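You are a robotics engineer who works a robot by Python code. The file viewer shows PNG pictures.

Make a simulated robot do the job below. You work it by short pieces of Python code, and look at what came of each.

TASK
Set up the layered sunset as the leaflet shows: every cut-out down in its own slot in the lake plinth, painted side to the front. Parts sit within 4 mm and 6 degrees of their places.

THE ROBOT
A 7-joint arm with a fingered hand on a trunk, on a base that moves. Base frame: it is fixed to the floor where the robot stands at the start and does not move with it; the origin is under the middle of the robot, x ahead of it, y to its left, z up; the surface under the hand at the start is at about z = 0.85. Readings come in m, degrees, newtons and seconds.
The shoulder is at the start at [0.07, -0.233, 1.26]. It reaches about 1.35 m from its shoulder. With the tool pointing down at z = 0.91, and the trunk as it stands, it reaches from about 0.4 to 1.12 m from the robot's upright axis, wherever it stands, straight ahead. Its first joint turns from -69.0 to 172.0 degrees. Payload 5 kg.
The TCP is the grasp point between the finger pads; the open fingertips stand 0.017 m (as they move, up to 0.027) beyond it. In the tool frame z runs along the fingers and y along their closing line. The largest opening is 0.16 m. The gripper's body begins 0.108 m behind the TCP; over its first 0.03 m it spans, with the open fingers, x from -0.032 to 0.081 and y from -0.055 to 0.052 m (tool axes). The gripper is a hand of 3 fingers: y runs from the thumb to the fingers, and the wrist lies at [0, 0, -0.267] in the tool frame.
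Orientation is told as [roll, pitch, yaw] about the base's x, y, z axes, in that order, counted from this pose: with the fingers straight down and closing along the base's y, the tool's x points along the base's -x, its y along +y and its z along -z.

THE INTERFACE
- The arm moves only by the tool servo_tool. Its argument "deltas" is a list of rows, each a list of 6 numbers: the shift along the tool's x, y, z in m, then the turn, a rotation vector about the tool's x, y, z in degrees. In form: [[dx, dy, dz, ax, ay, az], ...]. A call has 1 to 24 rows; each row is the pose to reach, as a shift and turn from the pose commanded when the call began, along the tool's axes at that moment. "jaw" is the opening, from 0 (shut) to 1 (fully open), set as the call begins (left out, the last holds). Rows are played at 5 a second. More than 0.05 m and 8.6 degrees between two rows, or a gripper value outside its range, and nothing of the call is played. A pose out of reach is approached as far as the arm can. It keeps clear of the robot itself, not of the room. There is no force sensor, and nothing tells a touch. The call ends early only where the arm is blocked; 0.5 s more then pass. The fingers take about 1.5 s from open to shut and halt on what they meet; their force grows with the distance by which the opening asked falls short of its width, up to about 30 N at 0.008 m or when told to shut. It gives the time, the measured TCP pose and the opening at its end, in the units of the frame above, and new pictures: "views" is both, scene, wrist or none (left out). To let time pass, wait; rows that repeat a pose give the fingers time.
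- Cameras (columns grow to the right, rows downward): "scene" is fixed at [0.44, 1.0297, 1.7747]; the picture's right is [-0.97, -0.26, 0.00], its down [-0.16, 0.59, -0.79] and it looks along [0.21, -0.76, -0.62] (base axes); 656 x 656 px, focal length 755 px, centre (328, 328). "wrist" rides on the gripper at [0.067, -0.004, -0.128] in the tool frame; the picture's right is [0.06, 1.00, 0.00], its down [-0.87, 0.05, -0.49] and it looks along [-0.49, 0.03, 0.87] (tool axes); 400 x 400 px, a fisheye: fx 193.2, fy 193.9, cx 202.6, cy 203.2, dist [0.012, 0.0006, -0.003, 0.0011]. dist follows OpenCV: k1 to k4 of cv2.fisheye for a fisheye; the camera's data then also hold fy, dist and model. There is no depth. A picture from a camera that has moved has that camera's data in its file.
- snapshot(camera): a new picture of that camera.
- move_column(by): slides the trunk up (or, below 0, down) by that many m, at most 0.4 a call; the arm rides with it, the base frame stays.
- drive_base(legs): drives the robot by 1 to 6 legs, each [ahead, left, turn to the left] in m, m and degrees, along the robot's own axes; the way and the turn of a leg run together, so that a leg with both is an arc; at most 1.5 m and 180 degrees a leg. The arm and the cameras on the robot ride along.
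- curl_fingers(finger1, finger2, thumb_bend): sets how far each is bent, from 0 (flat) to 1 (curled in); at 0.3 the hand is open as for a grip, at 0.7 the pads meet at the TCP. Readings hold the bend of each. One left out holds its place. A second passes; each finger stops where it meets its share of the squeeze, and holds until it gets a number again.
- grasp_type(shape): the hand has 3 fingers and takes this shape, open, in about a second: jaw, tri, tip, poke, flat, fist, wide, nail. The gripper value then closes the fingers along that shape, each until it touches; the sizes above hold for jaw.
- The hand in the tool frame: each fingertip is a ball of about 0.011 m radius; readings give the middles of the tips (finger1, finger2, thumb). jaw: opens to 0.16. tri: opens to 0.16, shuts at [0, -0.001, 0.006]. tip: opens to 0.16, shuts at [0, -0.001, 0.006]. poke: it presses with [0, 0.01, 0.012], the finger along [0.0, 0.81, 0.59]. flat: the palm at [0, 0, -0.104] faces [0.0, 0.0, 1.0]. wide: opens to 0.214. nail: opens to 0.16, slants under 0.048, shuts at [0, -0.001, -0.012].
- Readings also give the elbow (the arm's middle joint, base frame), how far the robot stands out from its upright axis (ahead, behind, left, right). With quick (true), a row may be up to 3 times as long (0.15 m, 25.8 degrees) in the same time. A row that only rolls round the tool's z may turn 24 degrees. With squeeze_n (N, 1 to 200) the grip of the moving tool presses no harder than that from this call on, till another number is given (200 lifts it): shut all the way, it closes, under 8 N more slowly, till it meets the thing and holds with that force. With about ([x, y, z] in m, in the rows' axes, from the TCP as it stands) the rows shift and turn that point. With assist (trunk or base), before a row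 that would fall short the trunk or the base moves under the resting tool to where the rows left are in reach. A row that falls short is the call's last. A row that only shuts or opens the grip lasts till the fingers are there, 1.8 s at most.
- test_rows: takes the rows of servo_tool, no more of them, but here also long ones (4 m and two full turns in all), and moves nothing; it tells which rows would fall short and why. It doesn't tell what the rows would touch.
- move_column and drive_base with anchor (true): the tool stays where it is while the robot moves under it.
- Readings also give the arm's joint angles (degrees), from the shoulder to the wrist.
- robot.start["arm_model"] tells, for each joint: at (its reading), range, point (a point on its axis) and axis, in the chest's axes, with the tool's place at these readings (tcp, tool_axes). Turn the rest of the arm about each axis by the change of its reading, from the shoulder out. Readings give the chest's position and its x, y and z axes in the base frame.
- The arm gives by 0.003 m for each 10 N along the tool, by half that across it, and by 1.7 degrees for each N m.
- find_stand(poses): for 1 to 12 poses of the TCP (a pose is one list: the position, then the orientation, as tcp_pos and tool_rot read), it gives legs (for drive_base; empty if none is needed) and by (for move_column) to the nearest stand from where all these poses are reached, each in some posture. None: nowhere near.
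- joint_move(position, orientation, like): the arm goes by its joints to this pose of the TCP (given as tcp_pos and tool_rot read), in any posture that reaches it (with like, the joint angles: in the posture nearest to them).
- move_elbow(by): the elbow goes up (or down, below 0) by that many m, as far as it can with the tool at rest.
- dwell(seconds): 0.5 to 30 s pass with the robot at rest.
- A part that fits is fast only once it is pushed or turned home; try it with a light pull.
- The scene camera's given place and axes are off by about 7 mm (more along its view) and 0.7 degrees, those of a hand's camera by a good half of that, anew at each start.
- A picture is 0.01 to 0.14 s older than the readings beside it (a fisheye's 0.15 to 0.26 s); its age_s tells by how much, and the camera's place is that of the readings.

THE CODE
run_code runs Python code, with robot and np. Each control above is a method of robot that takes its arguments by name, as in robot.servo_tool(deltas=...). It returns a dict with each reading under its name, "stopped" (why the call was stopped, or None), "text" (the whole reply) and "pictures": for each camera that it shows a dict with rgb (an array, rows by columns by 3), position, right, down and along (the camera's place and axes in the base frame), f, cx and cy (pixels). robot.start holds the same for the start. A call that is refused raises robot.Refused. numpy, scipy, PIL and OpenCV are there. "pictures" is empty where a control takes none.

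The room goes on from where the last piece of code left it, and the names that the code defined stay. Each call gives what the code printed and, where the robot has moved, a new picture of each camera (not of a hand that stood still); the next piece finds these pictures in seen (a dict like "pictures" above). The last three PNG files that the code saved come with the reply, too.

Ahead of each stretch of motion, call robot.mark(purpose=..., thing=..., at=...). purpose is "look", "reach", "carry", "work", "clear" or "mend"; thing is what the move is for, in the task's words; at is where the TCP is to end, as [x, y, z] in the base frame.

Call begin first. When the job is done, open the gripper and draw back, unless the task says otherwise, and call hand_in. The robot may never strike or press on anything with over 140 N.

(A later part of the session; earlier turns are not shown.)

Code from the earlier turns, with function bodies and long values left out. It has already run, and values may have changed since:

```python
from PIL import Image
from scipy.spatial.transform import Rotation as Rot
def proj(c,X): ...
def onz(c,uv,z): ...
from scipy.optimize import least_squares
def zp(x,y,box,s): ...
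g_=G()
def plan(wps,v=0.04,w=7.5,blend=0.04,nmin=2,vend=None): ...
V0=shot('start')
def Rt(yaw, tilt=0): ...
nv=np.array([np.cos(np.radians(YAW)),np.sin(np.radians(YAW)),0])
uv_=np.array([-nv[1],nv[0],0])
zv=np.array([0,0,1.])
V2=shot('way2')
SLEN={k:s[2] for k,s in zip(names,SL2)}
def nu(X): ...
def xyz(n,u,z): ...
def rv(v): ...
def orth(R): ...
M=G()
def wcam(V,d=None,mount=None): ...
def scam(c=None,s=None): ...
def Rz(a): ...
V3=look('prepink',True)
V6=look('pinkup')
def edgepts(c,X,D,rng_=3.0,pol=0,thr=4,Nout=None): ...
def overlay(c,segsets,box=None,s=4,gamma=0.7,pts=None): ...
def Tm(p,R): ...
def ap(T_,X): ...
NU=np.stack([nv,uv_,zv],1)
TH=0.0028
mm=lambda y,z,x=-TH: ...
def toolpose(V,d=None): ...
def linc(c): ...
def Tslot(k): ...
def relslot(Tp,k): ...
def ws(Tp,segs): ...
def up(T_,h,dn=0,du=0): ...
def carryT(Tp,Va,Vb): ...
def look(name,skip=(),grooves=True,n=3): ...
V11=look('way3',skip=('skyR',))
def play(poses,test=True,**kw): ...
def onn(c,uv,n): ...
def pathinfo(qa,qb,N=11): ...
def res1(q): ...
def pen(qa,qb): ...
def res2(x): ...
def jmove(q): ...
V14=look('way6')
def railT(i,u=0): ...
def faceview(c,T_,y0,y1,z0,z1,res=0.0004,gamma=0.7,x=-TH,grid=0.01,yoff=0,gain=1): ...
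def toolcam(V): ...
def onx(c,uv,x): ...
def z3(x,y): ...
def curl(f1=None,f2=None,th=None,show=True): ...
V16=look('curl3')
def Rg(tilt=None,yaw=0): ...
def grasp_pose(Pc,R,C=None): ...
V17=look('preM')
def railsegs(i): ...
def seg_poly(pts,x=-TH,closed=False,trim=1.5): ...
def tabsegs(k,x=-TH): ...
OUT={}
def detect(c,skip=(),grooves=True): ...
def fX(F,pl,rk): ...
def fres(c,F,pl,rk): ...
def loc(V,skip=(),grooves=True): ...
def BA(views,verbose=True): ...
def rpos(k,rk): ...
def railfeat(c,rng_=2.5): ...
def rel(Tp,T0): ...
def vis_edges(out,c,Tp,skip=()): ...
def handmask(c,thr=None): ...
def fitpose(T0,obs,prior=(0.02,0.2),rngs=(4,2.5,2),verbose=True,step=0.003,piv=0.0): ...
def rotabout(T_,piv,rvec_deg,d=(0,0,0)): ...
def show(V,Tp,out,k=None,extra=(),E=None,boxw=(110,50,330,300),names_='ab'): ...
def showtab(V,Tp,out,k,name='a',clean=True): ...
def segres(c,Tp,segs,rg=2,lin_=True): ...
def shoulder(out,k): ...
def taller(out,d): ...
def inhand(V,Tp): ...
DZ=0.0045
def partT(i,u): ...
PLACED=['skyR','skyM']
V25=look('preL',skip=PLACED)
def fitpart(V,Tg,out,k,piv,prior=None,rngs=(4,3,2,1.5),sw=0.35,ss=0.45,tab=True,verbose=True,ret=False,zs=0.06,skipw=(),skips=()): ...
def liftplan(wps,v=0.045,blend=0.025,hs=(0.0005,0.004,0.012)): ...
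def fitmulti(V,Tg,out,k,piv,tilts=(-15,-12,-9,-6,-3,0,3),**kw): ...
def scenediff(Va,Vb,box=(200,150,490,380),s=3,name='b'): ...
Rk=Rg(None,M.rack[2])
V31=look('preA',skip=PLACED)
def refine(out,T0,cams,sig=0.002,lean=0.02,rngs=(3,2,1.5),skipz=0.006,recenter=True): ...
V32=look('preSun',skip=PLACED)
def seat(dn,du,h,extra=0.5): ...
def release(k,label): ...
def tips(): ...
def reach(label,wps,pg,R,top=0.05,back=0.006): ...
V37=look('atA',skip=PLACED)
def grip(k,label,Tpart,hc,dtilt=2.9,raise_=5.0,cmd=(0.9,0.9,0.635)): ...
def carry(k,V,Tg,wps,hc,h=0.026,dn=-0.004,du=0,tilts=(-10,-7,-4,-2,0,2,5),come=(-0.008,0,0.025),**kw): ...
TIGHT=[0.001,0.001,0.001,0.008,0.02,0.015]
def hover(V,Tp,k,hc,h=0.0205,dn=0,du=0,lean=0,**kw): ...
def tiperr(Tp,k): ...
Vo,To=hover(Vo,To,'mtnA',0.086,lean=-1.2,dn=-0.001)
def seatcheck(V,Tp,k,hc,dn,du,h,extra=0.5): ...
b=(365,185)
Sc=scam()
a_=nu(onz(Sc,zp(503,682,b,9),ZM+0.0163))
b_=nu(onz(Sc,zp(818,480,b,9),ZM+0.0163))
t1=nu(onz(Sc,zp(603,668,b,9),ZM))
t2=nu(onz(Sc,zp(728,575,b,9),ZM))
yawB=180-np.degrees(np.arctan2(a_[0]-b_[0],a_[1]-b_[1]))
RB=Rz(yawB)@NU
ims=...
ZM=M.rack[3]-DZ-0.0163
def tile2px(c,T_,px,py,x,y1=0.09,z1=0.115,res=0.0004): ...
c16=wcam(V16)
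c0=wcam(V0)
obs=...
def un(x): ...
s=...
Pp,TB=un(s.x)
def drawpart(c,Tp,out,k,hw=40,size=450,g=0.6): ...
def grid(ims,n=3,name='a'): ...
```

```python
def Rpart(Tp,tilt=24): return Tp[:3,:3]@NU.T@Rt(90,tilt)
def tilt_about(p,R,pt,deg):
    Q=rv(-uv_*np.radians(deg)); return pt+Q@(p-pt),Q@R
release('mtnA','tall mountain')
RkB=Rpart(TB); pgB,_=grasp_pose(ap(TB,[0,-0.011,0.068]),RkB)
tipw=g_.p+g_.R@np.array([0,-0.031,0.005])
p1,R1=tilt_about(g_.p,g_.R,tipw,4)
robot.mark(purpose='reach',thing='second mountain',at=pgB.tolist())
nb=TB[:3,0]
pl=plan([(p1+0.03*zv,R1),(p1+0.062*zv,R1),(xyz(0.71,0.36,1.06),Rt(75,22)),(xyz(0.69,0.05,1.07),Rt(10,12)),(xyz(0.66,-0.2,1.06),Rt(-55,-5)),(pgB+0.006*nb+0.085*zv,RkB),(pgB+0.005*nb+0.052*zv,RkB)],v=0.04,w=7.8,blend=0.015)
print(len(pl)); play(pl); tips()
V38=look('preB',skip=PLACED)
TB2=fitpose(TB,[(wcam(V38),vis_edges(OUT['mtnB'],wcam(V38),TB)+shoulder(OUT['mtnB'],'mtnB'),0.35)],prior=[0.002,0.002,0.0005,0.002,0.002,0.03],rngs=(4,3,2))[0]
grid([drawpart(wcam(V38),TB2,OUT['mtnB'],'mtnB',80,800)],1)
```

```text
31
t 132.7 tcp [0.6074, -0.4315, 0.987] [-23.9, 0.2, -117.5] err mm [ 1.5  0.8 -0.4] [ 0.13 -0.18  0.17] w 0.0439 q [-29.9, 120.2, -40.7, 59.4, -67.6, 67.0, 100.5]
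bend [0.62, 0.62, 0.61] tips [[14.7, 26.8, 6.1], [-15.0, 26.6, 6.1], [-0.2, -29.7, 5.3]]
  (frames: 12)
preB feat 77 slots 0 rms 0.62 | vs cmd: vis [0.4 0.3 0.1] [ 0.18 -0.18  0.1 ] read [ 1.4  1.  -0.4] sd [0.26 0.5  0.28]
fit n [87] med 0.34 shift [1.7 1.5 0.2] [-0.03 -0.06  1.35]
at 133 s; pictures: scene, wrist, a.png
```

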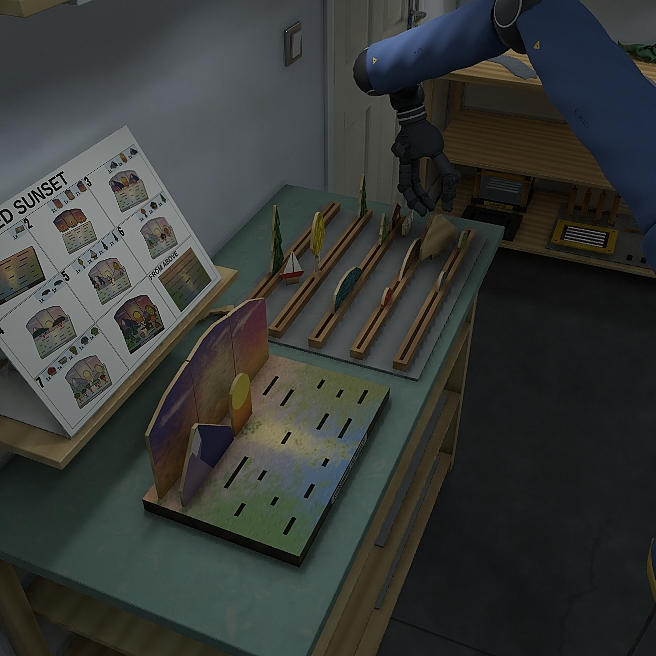

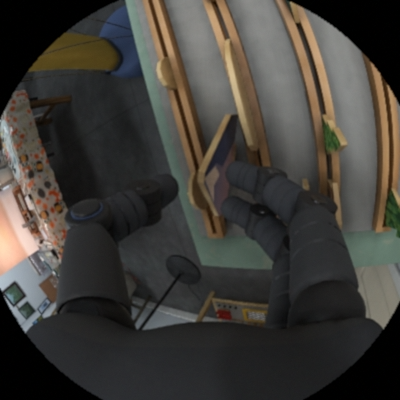

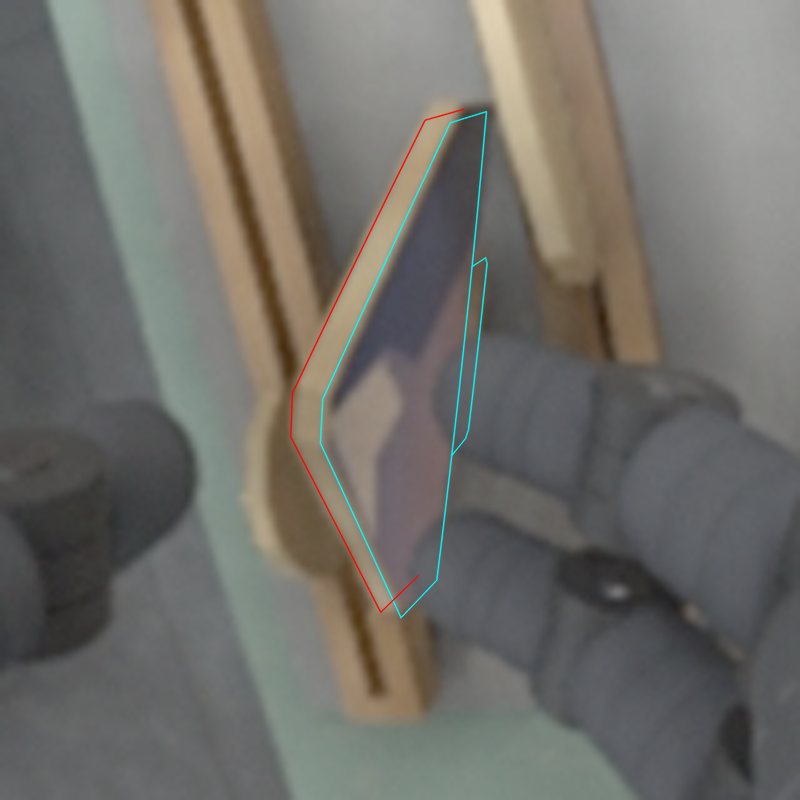

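```python
def refine(out,T0,cams,sig=0.002,lean=0.02,rngs=(3,2,1.5),skipz=0.006,recenter=True,free=False,k=None):
    P0=np.array(out,float); n=len(P0); x=np.zeros(P0.size+4)
    pri=np.r_[np.full(P0.size,sig*1e3),(3 if free else 0.3),(0.1 if free else np.degrees(lean)),(2 if free else 0.2),(3 if free else 0.01)]
    if free: skipz=-1
    def un(x):
        Pp=P0+x[:-4].reshape(-1,2); Pp[[0,-1],1]=0
        if free:
            h=round(SLEN[k]*1e3/4)*2; Pp=np.vstack([Pp,[(-h,0),(-h,-13),(h,-13),(h,0)],Pp[:1]])
        return Pp,rotabout(T0,0,[0,x[-3],x[-2]],(x[-4],x[-1],0))
    area=np.sum(P0[:,0]*np.roll(P0[:,1],-1)-np.roll(P0[:,0],-1)*P0[:,1])
    for rg in rngs:
        Pp,Tc=un(x); E=[]
        for c,sg in cams:
            o=ap(np.linalg.inv(Tc),c['position'])*1e3; I=[];t=[];xs=[]; sgn=1 if o[0]<0 else -1
            for i in range(len(Pp)-1):
                if free and i==n+1: continue
                a,b=Pp[i],Pp[i+1]; L=np.linalg.norm(b-a)
                if L<3: continue
                d=(b-a)/L; nrm=np.array([d[1],-d[0]])*np.sign(area); v=o-np.r_[0,(a+b)/2]
                m=max(1,int((L-2)/2.5))
                for xx in([-TH*sgn]+([TH*sgn] if v[1:]@nrm/np.linalg.norm(v)>0.3 else [])):
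                    for tt in (1+(L-2)*(np.arange(m)+.5)/m)/L:
                        if (a+(b-a)*tt)[1]>skipz*1e3+3: I.append(i);t.append(tt);xs.append(xx)
            I,t,xs=np.array(I),np.array(t)[:,None],np.array(xs)
            X=np.c_[xs,(Pp[I]*(1-t)+Pp[I+1]*t)*1e-3]; D=np.c_[0*xs,Pp[I+1]-Pp[I]]; D/=np.linalg.norm(D,axis=1)[:,None]
            q,nn,ok=edgepts(linc(c),ap(Tc,X),D@Tc[:3,:3].T,rg if c.get('model') else 1.25,thr=0.5)
            mk=handmask(c); qi=np.clip(q.round().astype(int),0,mk.shape[0]-1); ok&=~mk[qi[:,1],qi[:,0]]
            E.append((c,sg,I[ok],t[ok],xs[ok],q[ok],nn[ok]))
        def f(x):
            Pp,Tc=un(x)
            return np.concatenate([x/pri]+[((proj(c,ap(Tc,np.c_[xs,(Pp[I]*(1-t)+Pp[I+1]*t)*1e-3]))-q)*nn).sum(1)/sg for c,sg,I,t,xs,q,nn in E])
        npri=len(x)
        def rho(z):
            r=np.stack([np.log1p(z),1/(1+z),-1/(1+z)**2]); r[0,:npri]=z[:npri]; r[1,:npri]=1; r[2,:npri]=0; return r
        s=least_squares(f,x,loss=rho); x=s.x
    Pp,Tc=un(x); Pp=Pp[:n]
    if recenter and not free:
        c0=(Pp[0,0]+Pp[-1,0])/2 if recenter is True else recenter(Pp); Pp[:,0]-=c0; Tc=Tc@Tm([0,c0*1e-3,0],np.eye(3))
    print('outline',Pp.round(1).tolist(),'pose',rel(Tc,T0),'med',np.median(abs(s.fun[npri:])).round(2),[len(e[2]) for e in E])
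    return [tuple(p) for p in Pp],Tc
o=[(65.5,0),(62,31),(-10,94),(-18,94),(-64.5,29),(-65.5,0)]
cams=[(wcam(V38),0.3),(c16,0.35),(wcam(V32),0.35),(c0,0.4),(wcam(V2),0.4),(Sc,0.5),(wcam(V14),0.4)]
OUT['mtnB'],TB3=refine(o,rotabout(TB,0,[0,0,0.5],(1,-1,0)),cams,free=True,k='mtnB')
print(rel(TB3,TB))
grid([drawpart(c,TB3,OUT['mtnB'],'mtnB',hw) for (c,_),hw in zip(cams[:6],(65,40,50,40,40,40))])
```

```text
outline [[66.4, 0.0], [58.0, 33.6], [-9.6, 94.9], [-20.1, 94.5], [-66.1, 33.5], [-66.8, 0.0]] pose (array([0.3 , 0.88, 0.  ]), array([-0.  ,  0.06, -0.8 ])) med 0.52 [84, 118, 112, 180, 167, 150, 96]
(array([ 1.29, -0.11,  0.  ]), array([-0.  ,  0.06, -0.3 ]))
at 133 s; pictures: a.png
```

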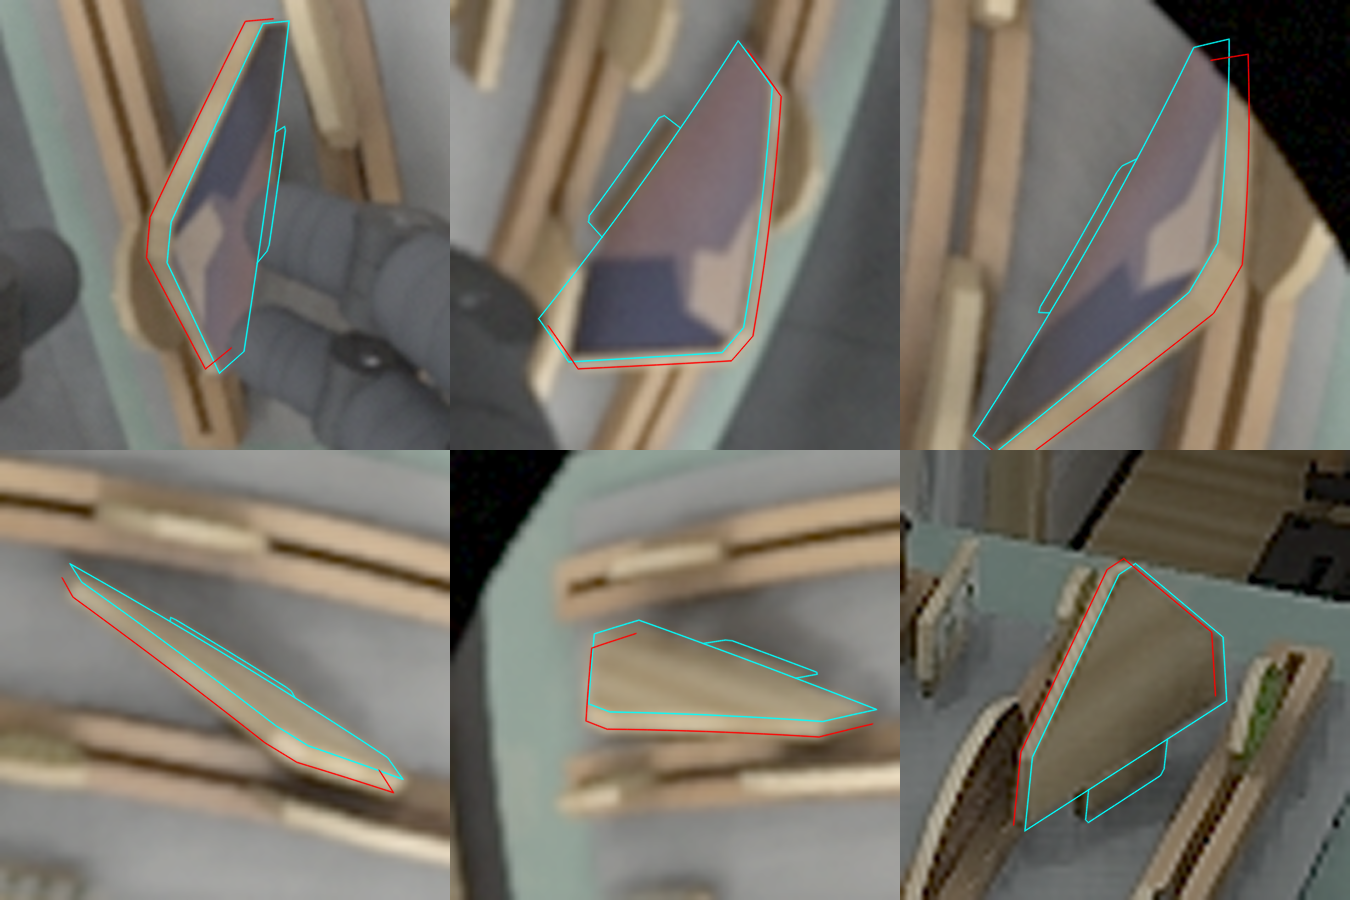

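```python
TB=TB3; RkB=Rpart(TB); nb=TB[:3,0]
pgB,_=grasp_pose(ap(TB,[0.0007,-0.011,0.068]),RkB)
play([(pgB+nb*b+h*zv,RkB) for b,h in((0.004,0.046),(0.004,0.034),(0.0035,0.020),(0.002,0.008),(0.0007,0.002),(0,0))])
Vh,Tg=grip('mtnB','second mountain',TB,0.068)
grid([drawpart(wcam(Vh),TB,OUT['mtnB'],'mtnB',90,700),drawpart(scam(Vh['scene']),TB,OUT['mtnB'],'mtnB',45,700)],2)
```

```text
t 135.0 tcp [0.6086, -0.4319, 0.9349] [-24.1, 0.1, -118.0] err mm [ 0.   1.7 -0.6] [ 0.17  0.1  -0.04] w 0.0439 q [-32.6, 116.7, -36.4, 58.4, -66.4, 63.8, 103.0]
bend [0.75, 0.75, 0.63] tips [[14.5, 0.7, -2.4], [-15.3, 0.9, -4.4], [0.8, -26.3, 5.0]] w 0.0172 None
  (frames: 7)
held_mtnB feat 52 slots 0 rms 0.60 | vs cmd: vis [-0.8  1.5  0.1] [ 0.17 -0.   -0.04] read [-0.2  1.6 -0.7] sd [0.19 0.52 0.25]
at 136 s; pictures: scene, wrist, a.png
```

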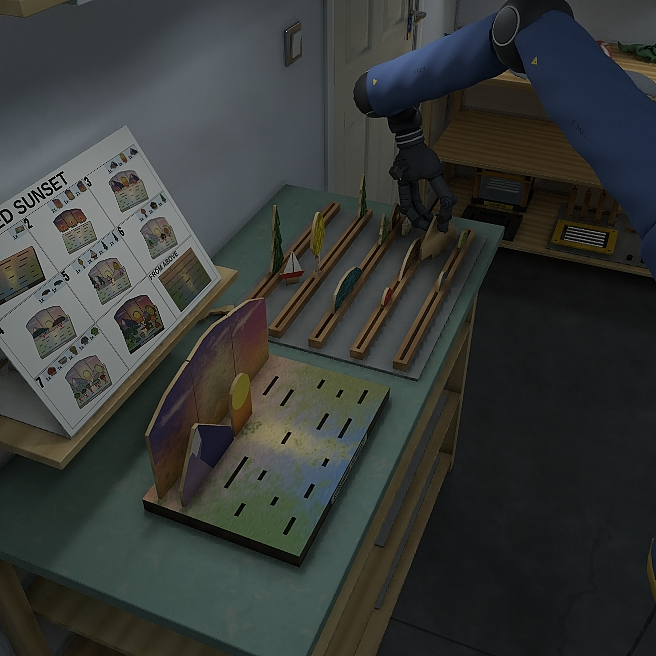

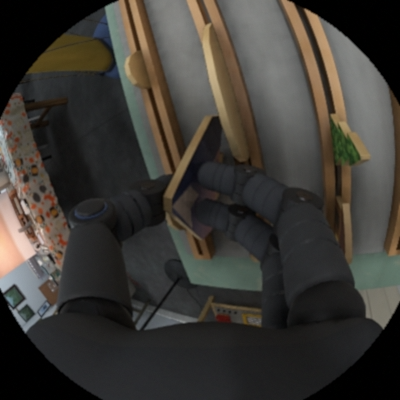

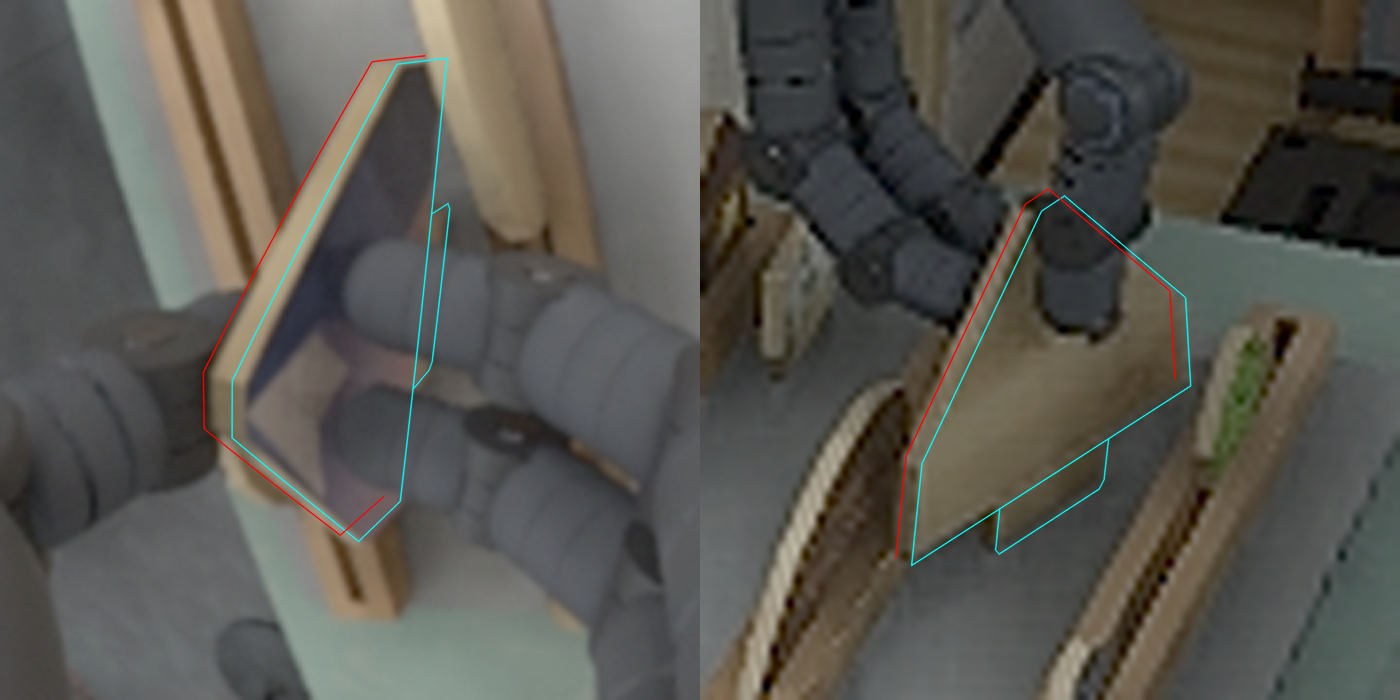

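```python
Tg=rotabout(TB,0.068,[0,0,0],(0,0,3.5))
Vo,To=carry('mtnB',Vh,Tg,[(pgB+0.075*zv,RkB),(pgB+xyz(0.005,0.03,0.11),Rz(20)@RkB),(xyz(0.68,-0.12,1.05),Rz(90)@RkB),(xyz(0.70,0.10,1.03),Rz(165)@RkB),(xyz(0.735,0.19,1.0),None)],0.068,dn=-0.006,du=-0.002,come=(-0.01,0,0.015),tilts=(-8,-6,-4,-2,0,2,4))
```

```text
Traceback (most recent call last):
  File "code72", line 3, in <module>
    Vo,To=carry('mtnB',Vh,Tg,[(pgB+0.075*zv,RkB),(pgB+xyz(0.005,0.03,0.11),Rz(20)@RkB),(xyz(0.68,-0.12,1.05),Rz(90)@RkB),(xyz(0.70,0.10,1.03),Rz(165)@RkB),(xyz(0.735,0.19,1.0),None)],0.068,dn=-0.006,du=-0.002,come=(-0.01,0,0.015),tilts=(-8,-6,-4,-2,0,2,4))
          ~~~~~^^^^^^^^^^^^^^^^^^^^^^^^^^^^^^^^^^^^^^^^^^^^^^^^^^^^^^^^^^^^^^^^^^^^^^^^^^^^^^^^^^^^^^^^^^^^^^^^^^^^^^^^^^^^^^^^^^^^^^^^^^^^^^^^^^^^^^^^^^^^^^^^^^^^^^^^^^^^^^^^^^^^^^^^^^^^^^^^^^^^^^^^^^^^^^^^^^^^^^^^^^^^^^^^^^^^^^^^^^^^^^^^^^^^^^^^^^^^^^^^^
  File "code64", line 9, in carry
    play(pl); tips()
    ~~~~^^^^
  File "code27", line 12, in play
    if not ok: raise RuntimeError(t)
               ^^^^^^^^^^^^^^^^^^^^^
RuntimeError: would fall short: row 15, 16, 17, 18 (row 15: joint 5, 7 at its end (1 is at the shoulder); short by 0.019 m and 152.0 degrees; another posture of the arm reaches the last pose; with assist the robot looks for a place from which the rows are in reach)
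at 136 s; pictures: scene, wrist
```

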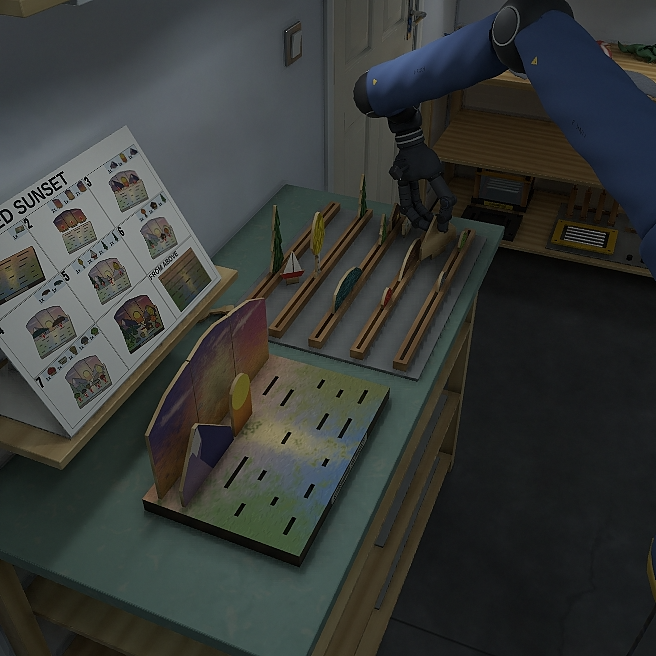

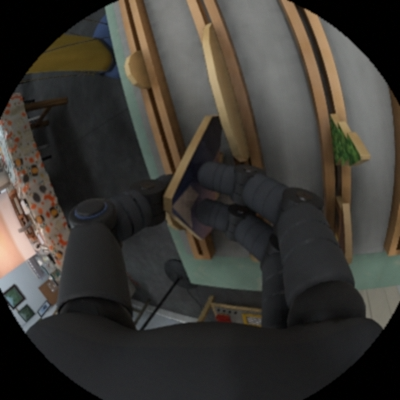

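```python
def rows_of(poses):
    out=[];prev=np.zeros(3)
    for p,R in poses:
        v=Rot.from_matrix(g_.R.T@R).as_rotvec(degrees=True); a=np.linalg.norm(v)
        if a>90:
            w=v*(a-360)/a
            if np.linalg.norm(w-prev)<np.linalg.norm(v-prev): v=w
        prev=v; out.append([float(x) for x in np.r_[g_.R.T@(p-g_.p),v]])
    return out
Vo,To=carry('mtnB',Vh,Tg,[(pgB+0.075*zv,RkB),(pgB+xyz(0.005,0.03,0.11),Rz(20)@RkB),(xyz(0.68,-0.12,1.05),Rz(90)@RkB),(xyz(0.70,0.10,1.03),Rz(165)@RkB),(xyz(0.735,0.19,1.0),None)],0.068,dn=-0.006,du=-0.002,come=(-0.01,0,0.015),tilts=(-8,-6,-4,-2,0,2,4))
```

```text
t 144.1 tcp [0.7837, 0.0822, 0.9654] [-24.1, 0.1, 82.5] err mm [-3.8 -1.9  1.7] [-0.11 -0.09  0.12] w 0.0157 q [-13.3, 124.2, -9.7, 125.8, -42.1, -9.4, -21.9]
bend [0.81, 0.81, 0.38] tips [[14.3, -11.2, -13.3], [-15.6, -11.7, -11.7], [-0.5, -28.2, 6.8]]
  (frames: 6)
over_mtnB feat 40 slots 8 rms 0.78 | vs cmd: vis [-2.4 -2.1 -0.1] [-0.21  0.24 -0.02] read [-3.5 -2.4  1.7] sd [0.22 0.18 0.17]
[(np.float64(1.03), 2), (np.float64(1.39), 4), (np.float64(1.84), 0), (np.float64(2.27), -8), (np.float64(2.34), -6), (np.float64(2.35), -2), (np.float64(2.59), -4)]
fit n [114, 108] med 0.45 shift [ 0.  0. -0.] [-0.01  0.03 -0.01]
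REL (array([-15.79,  -6.41,  26.51]), array([ 0.24, 10.05,  0.42]))
in hand: tilt 33.8 yaw -0.5 C [-11.  -15.5   1.2] h 65.4
at 144 s; pictures: scene, wrist, a.png, b.png
```

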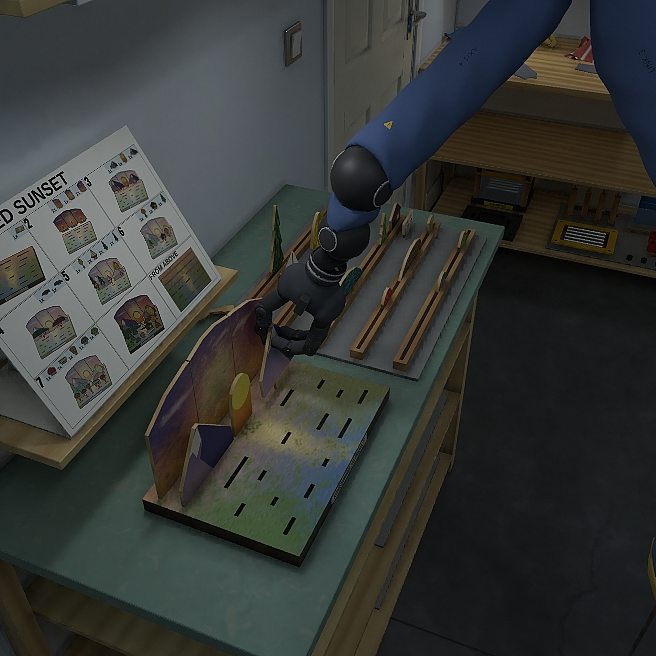

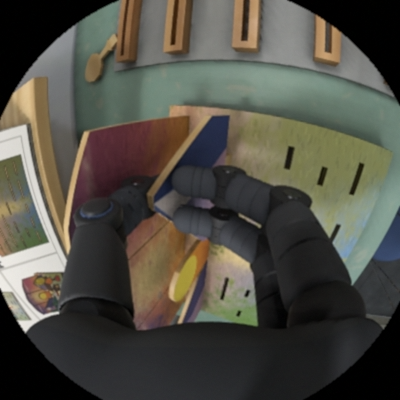

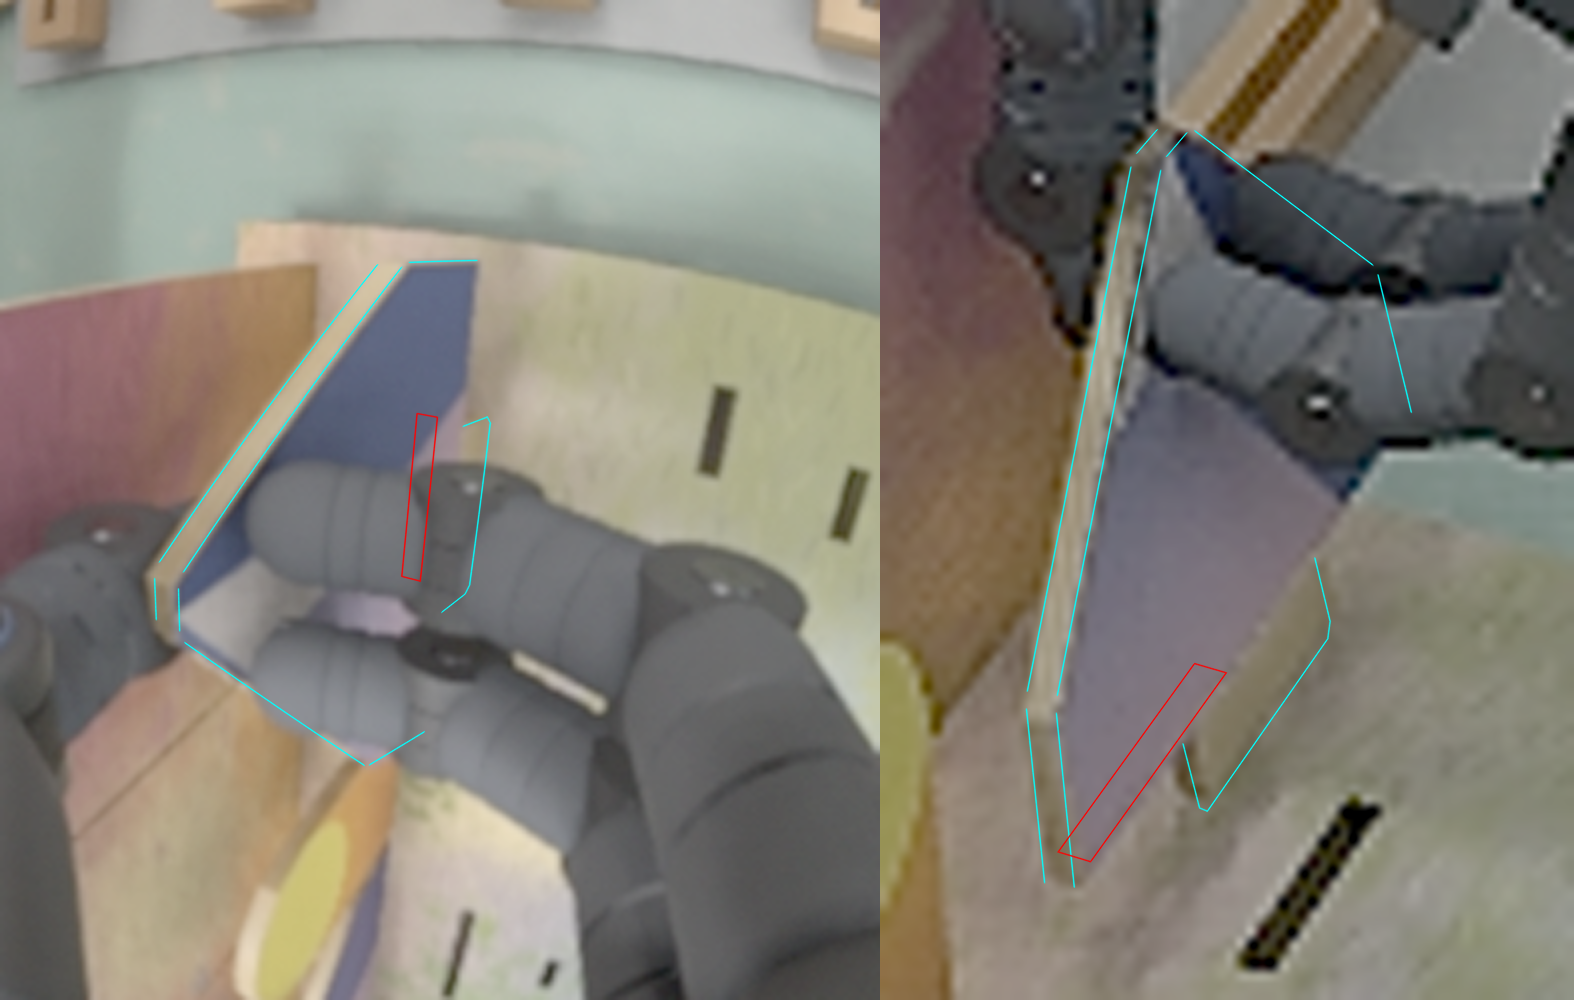

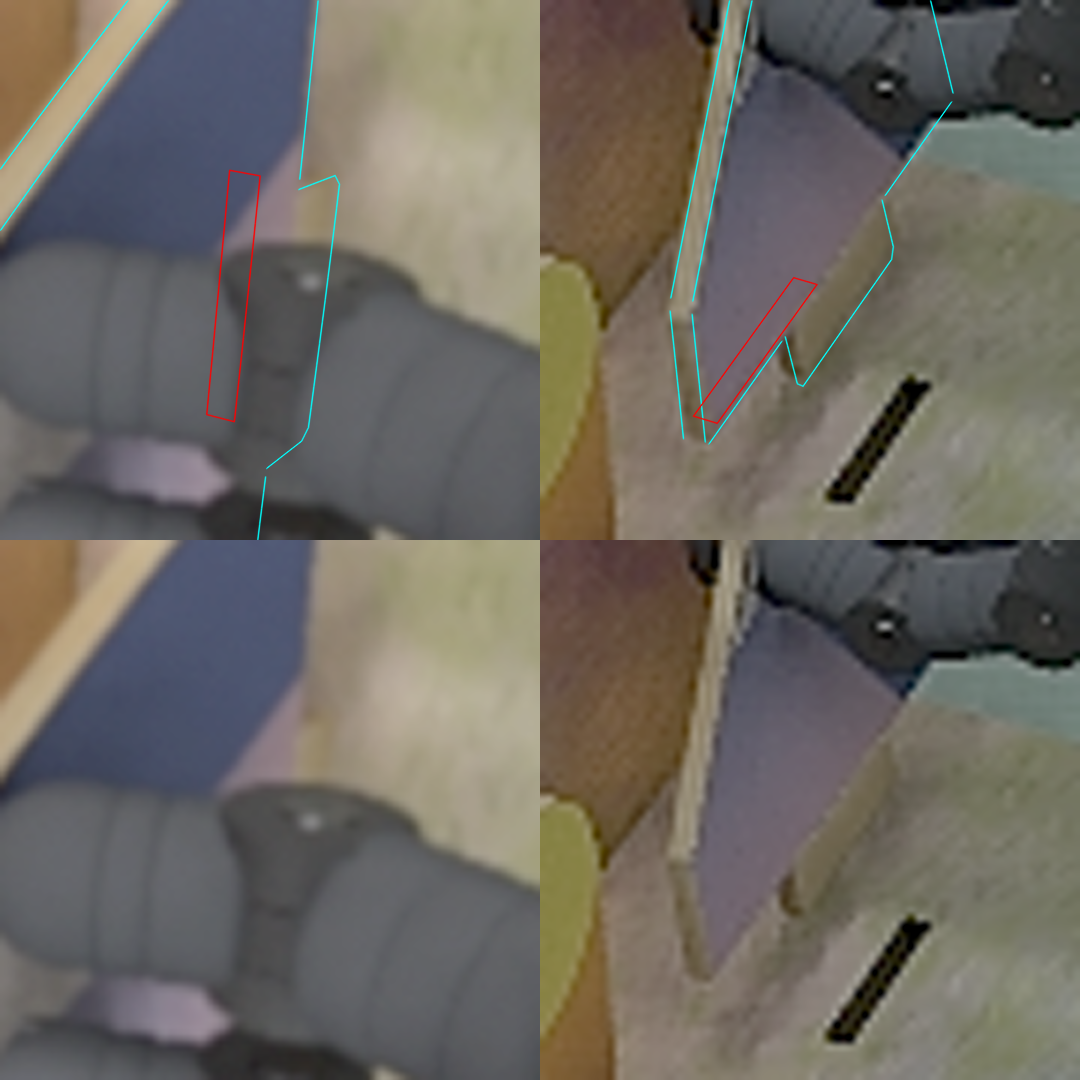

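```python
ESET=xyz(0.0004,0,0.0005)
def cmd_abs(Tp,Tgoal,V):
    p,R=toolpose(V); Tn=Tgoal@np.linalg.inv(Tp)@Tm(p,R); cp,cR=V['cmd']
    return Tn[:3,3]-ESET,orth(Tn[:3,:3]@R.T@cR)
def hover(V,Tp,k,hc,h=0.0205,dn=0,du=0,lean=0,**kw):
    goal=rotabout(up(Tslot(k),h,dn,du),-0.016,[0,lean,0])
    pl=plan([cmd_abs(Tp,goal,V)],v=0.008,w=2.5); play(pl)
    Vn=look('hover_'+k,skip=PLACED+[k])
    Tn=fitpart(Vn,carryT(Tp,V,Vn),OUT[k],k,hc,prior=TIGHT,rngs=(2.5,1.5,1.5),**kw)
    print('REL',relslot(Tn,k),'TIP',tiperr(Tn,k),'prev-fit TIP',tiperr(carryT(Tp,V,Vn),k)); showtab(Vn,Tn,OUT[k],k)
    return Vn,Tn
Vo,To=hover(Vo,To,'mtnB',0.068)
```

```text
t 146.2 tcp [0.7886, 0.0886, 0.9542] [-33.9, 0.2, 82.0] err mm [-2.1  0.2 -1.5] [0.02 0.14 0.06] w 0.0157 q [-13.4, 121.4, -11.2, 129.9, -39.1, -24.1, -21.9]
  (frames: 12)
hover_mtnB feat 29 slots 6 rms 0.81 | vs cmd: vis [-1.2  0.9 -0.4] [ 0.03  0.23 -0.03] read [-2.1 -0.1 -1.5] sd [0.19 0.24 0.3 ]
fit n [129, 82] med 0.45 shift [ 0.3 -0.  -0.1] [-0.    0.1  -0.38]
REL (array([-1.36,  1.14, 19.62]), array([ 0.23,  0.09, -0.35])) TIP [-1.39  1.21  3.32] prev-fit TIP [-1.58  1.24  3.37]
at 146 s; pictures: scene, wrist, a.png
```

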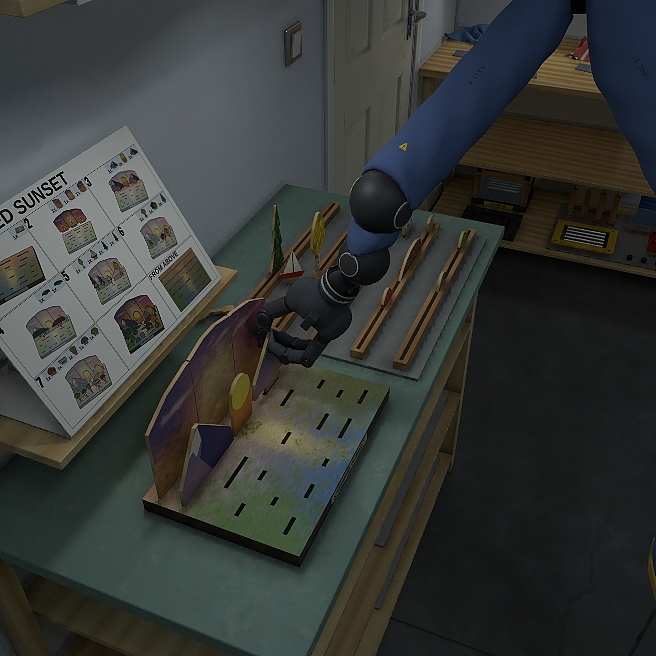

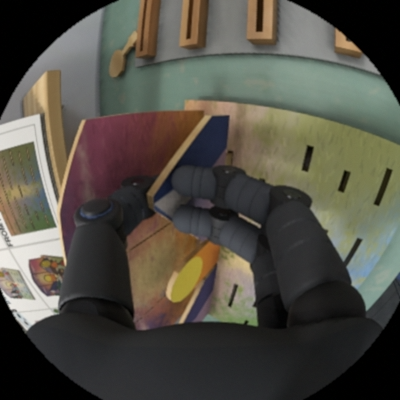

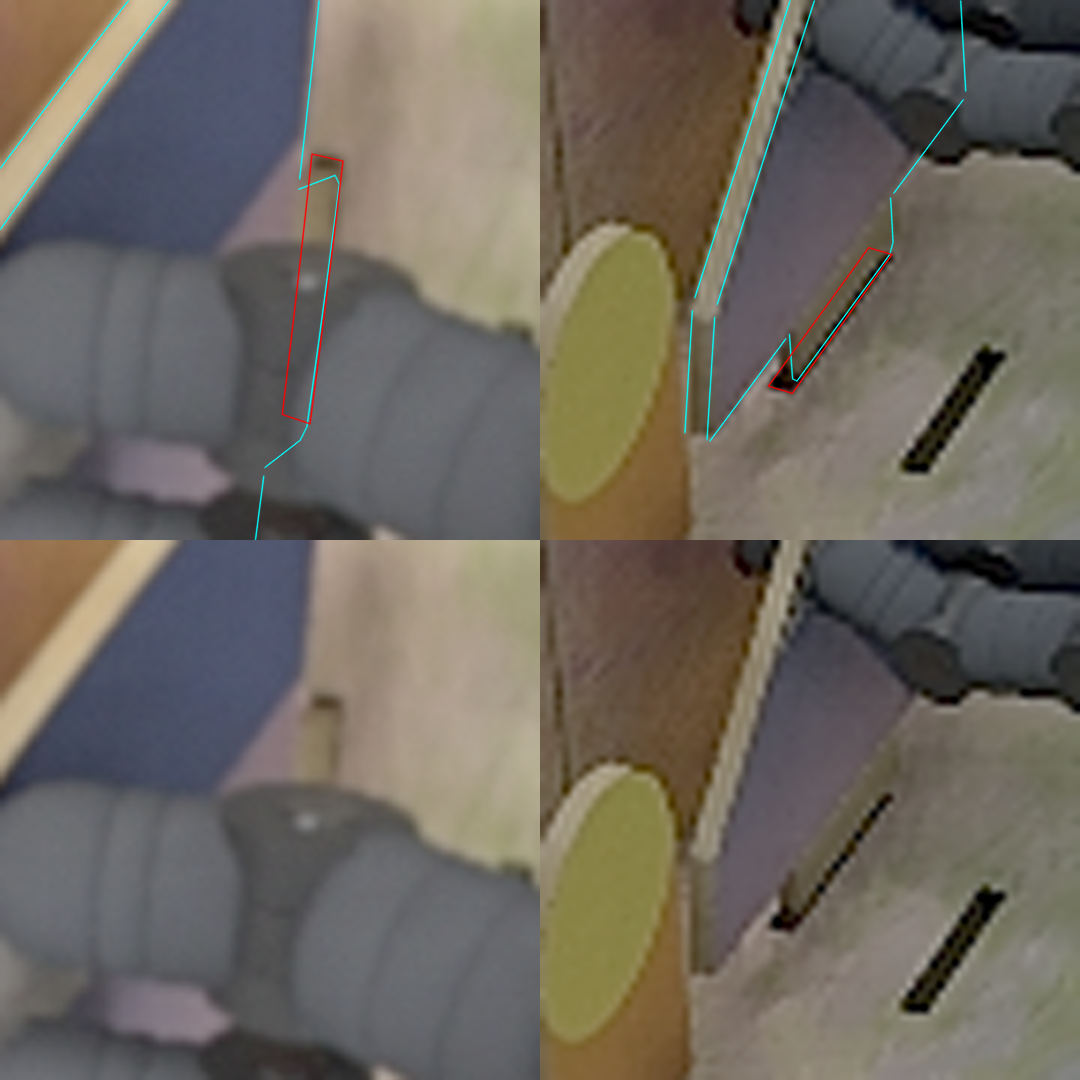

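```python
Vi,Ti=seatcheck(Vo,To,'mtnB',0.068,0.7,-0.4,19.9)
```

```text
t 147.9 tcp [0.7922, 0.0882, 0.9351] [-33.9, 0.1, 82.0] err mm [ 0.9  0.3 -0.2] [0.12 0.13 0.06] w 0.0157 q [-15.7, 119.9, -10.6, 129.2, -38.4, -25.8, -23.0]
  (frames: 12)
in_mtnB feat 25 slots 6 rms 0.88 | vs cmd: vis [ 1.  -0.3  2.4] [-0.    0.23 -0.02] read [ 0.8  0.4 -0.2] sd [0.16 0.21 0.28]
fit n [85, 26] med 0.48 shift [ 0.6  0.6 -0.8] [-0.08  1.5   0.25]
REL (array([0.31, 0.05, 1.15]), array([ 0.12,  1.59, -0.09]))
bend [0.81, 0.81, 0.38] tips [[14.3, -11.2, -13.3], [-14.8, -10.4, -13.1], [-0.5, -28.2, 6.8]]
at 148 s; pictures: scene, wrist, a.png
```

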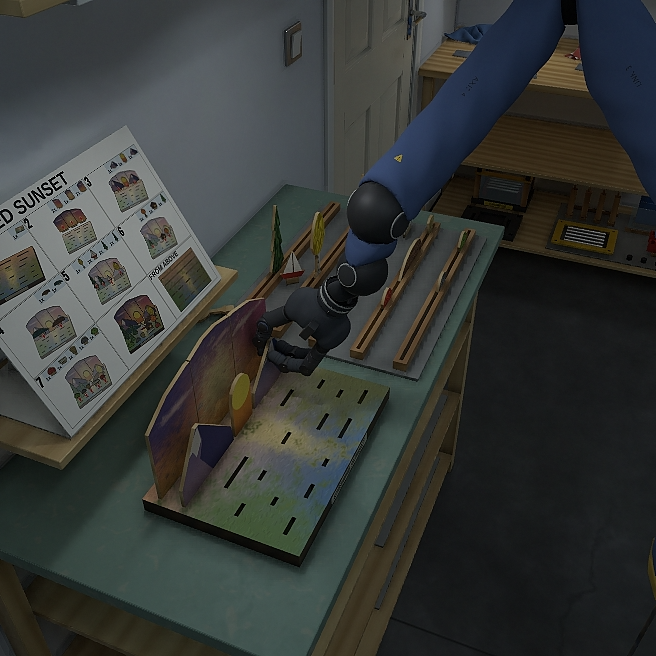

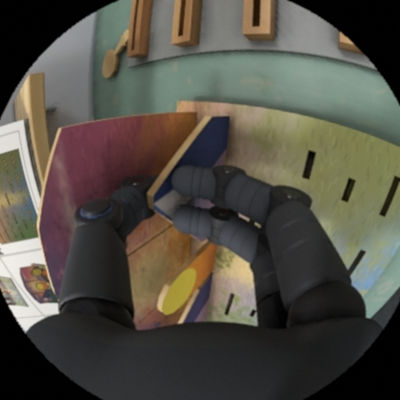

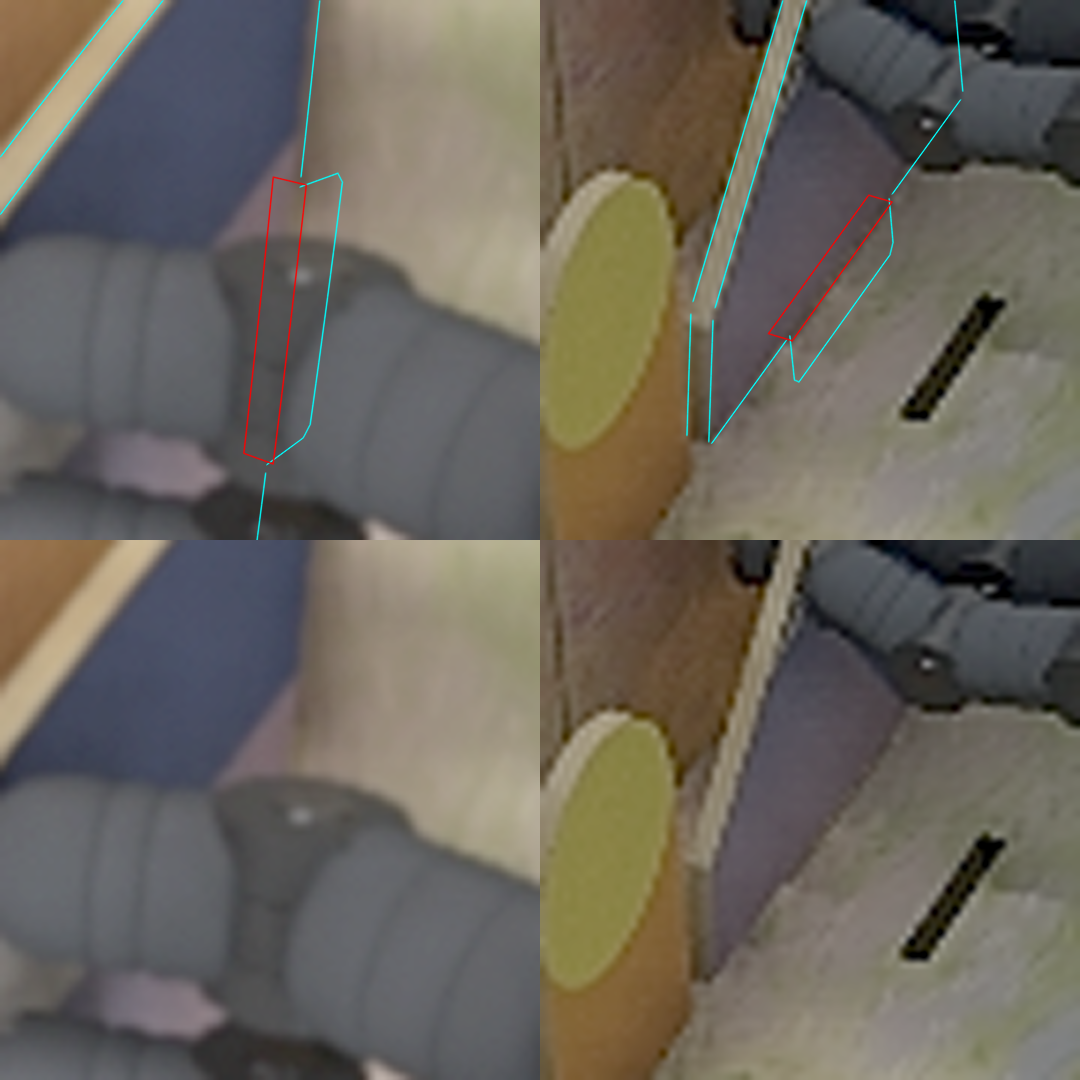

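```python
TT=partT(2,-0.112); TBr=partT(1,-0.260)
ims=[faceview(wcam(V3),TT,-0.095,0.095,-0.005,0.075,0.0003,0.7,x=TH),faceview(wcam(V6),TT,-0.095,0.095,-0.005,0.075,0.0003,0.7,x=TH),faceview(wcam(V25),TT,-0.095,0.095,-0.005,0.075,0.0003,0.6,x=TH),faceview(wcam(V11),TT,-0.095,0.095,-0.005,0.075,0.0003,0.7),
faceview(wcam(V31),TBr,-0.095,0.095,-0.005,0.075,0.0003,0.6,x=TH),faceview(wcam(V37),TBr,-0.095,0.095,-0.005,0.075,0.0003,0.6,x=TH),faceview(wcam(V16),TBr,-0.095,0.095,-0.005,0.075,0.0003,0.6,x=TH),faceview(scam(Vi['scene']),TBr,-0.095,0.095,-0.005,0.075,0.0003,0.6)]
grid(ims,2)
```

```text
at 148 s; pictures: a.png
```

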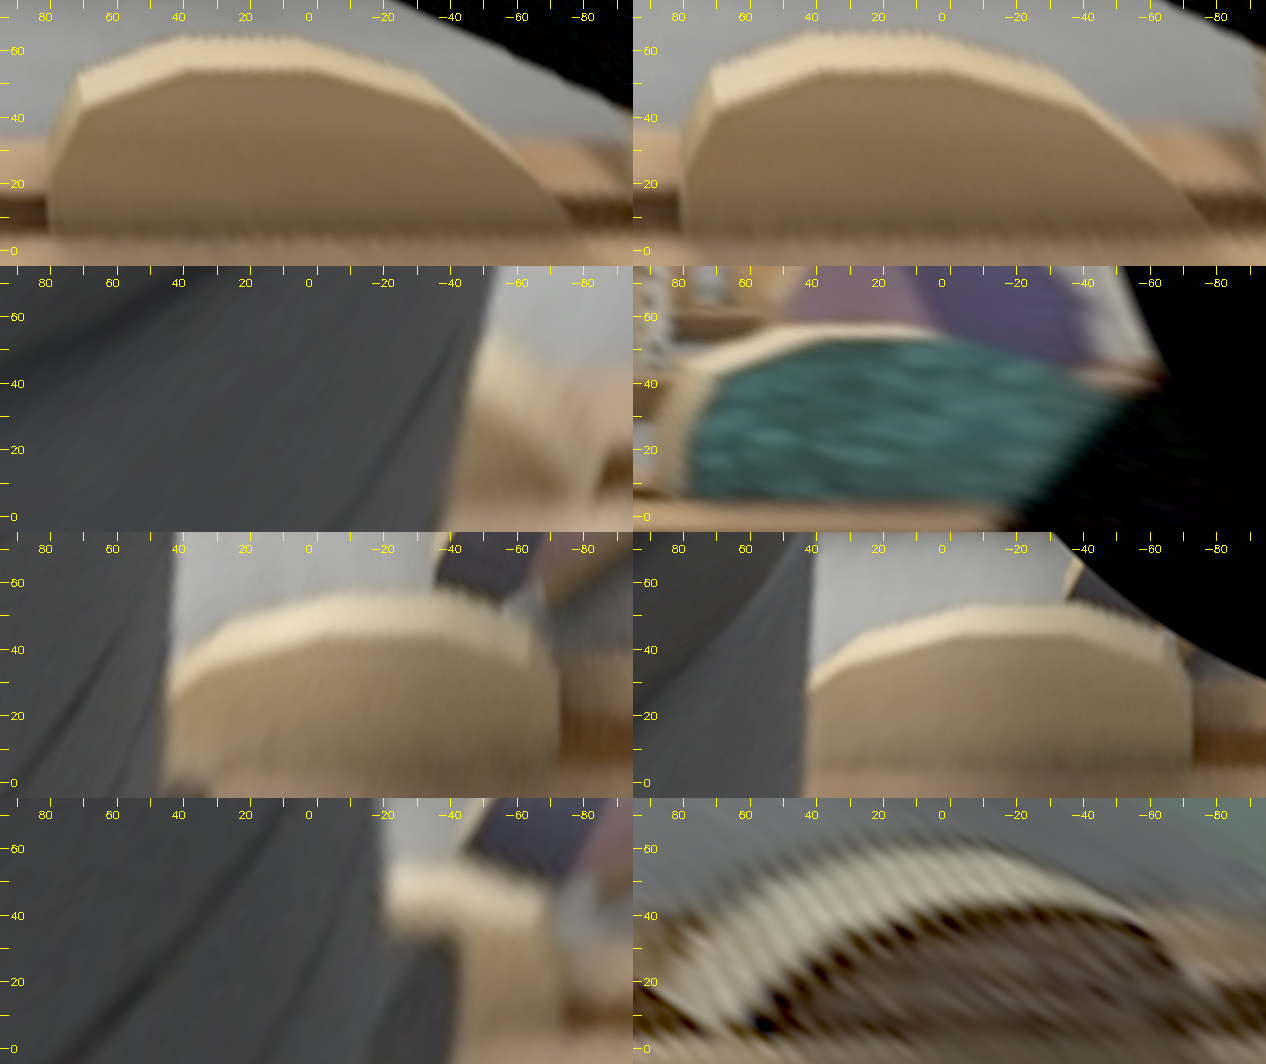

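```python
TT=partT(2,-0.1127); TBr=partT(1,-0.263)
OUT['teal'],TT=refine([(79.7,0),(79.7,22),(69.7,42.5),(38.7,54),(-1.3,54),(-39.3,42.5),(-64.3,21),(-81,0)],TT,[(wcam(V3),0.3),(wcam(V6),0.3),(wcam(V2),0.35),(wcam(V11),0.4),(scam(),0.6)],recenter=False)
OUT['brown'],TBr=refine([(69,0),(56,18),(34,35),(0,44),(-34,44),(-61,35),(-69,19),(-69,0)],TBr,[(wcam(V31),0.3),(wcam(V37),0.3),(wcam(V38),0.35),(wcam(V25),0.4),(scam(Vi['scene']),0.6)],recenter=False)
def curtilt(): z=g_.R[:,2]; return np.degrees(np.arctan2(z@nv,-z[2]))
def release(k,label,f=0.62):
    robot.mark(purpose='clear',thing=label,at=(g_.p+0.06*zv).tolist())
    t=curtilt(); curl(f,f,0.59 if t>30 else 0.60 if t>25 else 0.61,show=False); PLACED.append(k)
release('mtnB','second mountain')
pg,_=grasp_pose(ap(TT,[0,0.012,0.028]),Rk)
reach('teal hill',[(g_.p+xyz(0.001,0,0.055),g_.R),(xyz(0.745,0.12,1.0),Rk)],pg,Rk,top=0.05); tips()
V39=look('atTeal',skip=PLACED)
show(V39,TT,OUT['teal'],boxw=(110,50,330,300))
```

```text
outline [[81.5, 0.0], [81.3, 23.2], [70.1, 43.7], [39.6, 54.9], [1.1, 54.8], [-37.8, 43.5], [-64.7, 22.0], [-83.4, 0.0]] pose (array([0.23, 0.  , 0.  ]), array([-0.  , -0.09,  0.04])) med 0.32 [119, 119, 125, 79, 127]
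outline [[70.6, 0.0], [57.2, 18.9], [34.2, 35.9], [0.3, 45.0], [-33.3, 45.0], [-59.3, 35.6], [-69.4, 20.5], [-69.3, 0.0]] pose (array([-0.23,  0.  ,  0.  ]), array([-0.  ,  0.45, -0.12])) med 0.22 [83, 78, 97, 24, 95]
t 152.4 tcp [0.7366, -0.2075, 0.8991] [-23.1, 0.2, 83.2] err mm [ 2.  -2.4  3.7] [-0.09  0.92  0.54] w 0.0455 q [10.1, 121.1, -53.3, 110.0, -23.5, 2.1, -52.3]
bend [0.63, 0.62, 0.6] tips [[15.0, 23.0, 6.1], [-15.0, 26.4, 6.1], [0.0, -35.6, 6.4]]
  (frames: 12)
atTeal feat 67 slots 0 rms 0.43 | vs cmd: vis [ 2.5 -1.3  4.2] [-0.27  0.6   0.36] read [ 2.3 -2.1  3.7] sd [0.18 1.01 0.16]
at 152 s; pictures: scene, wrist, a.png
```

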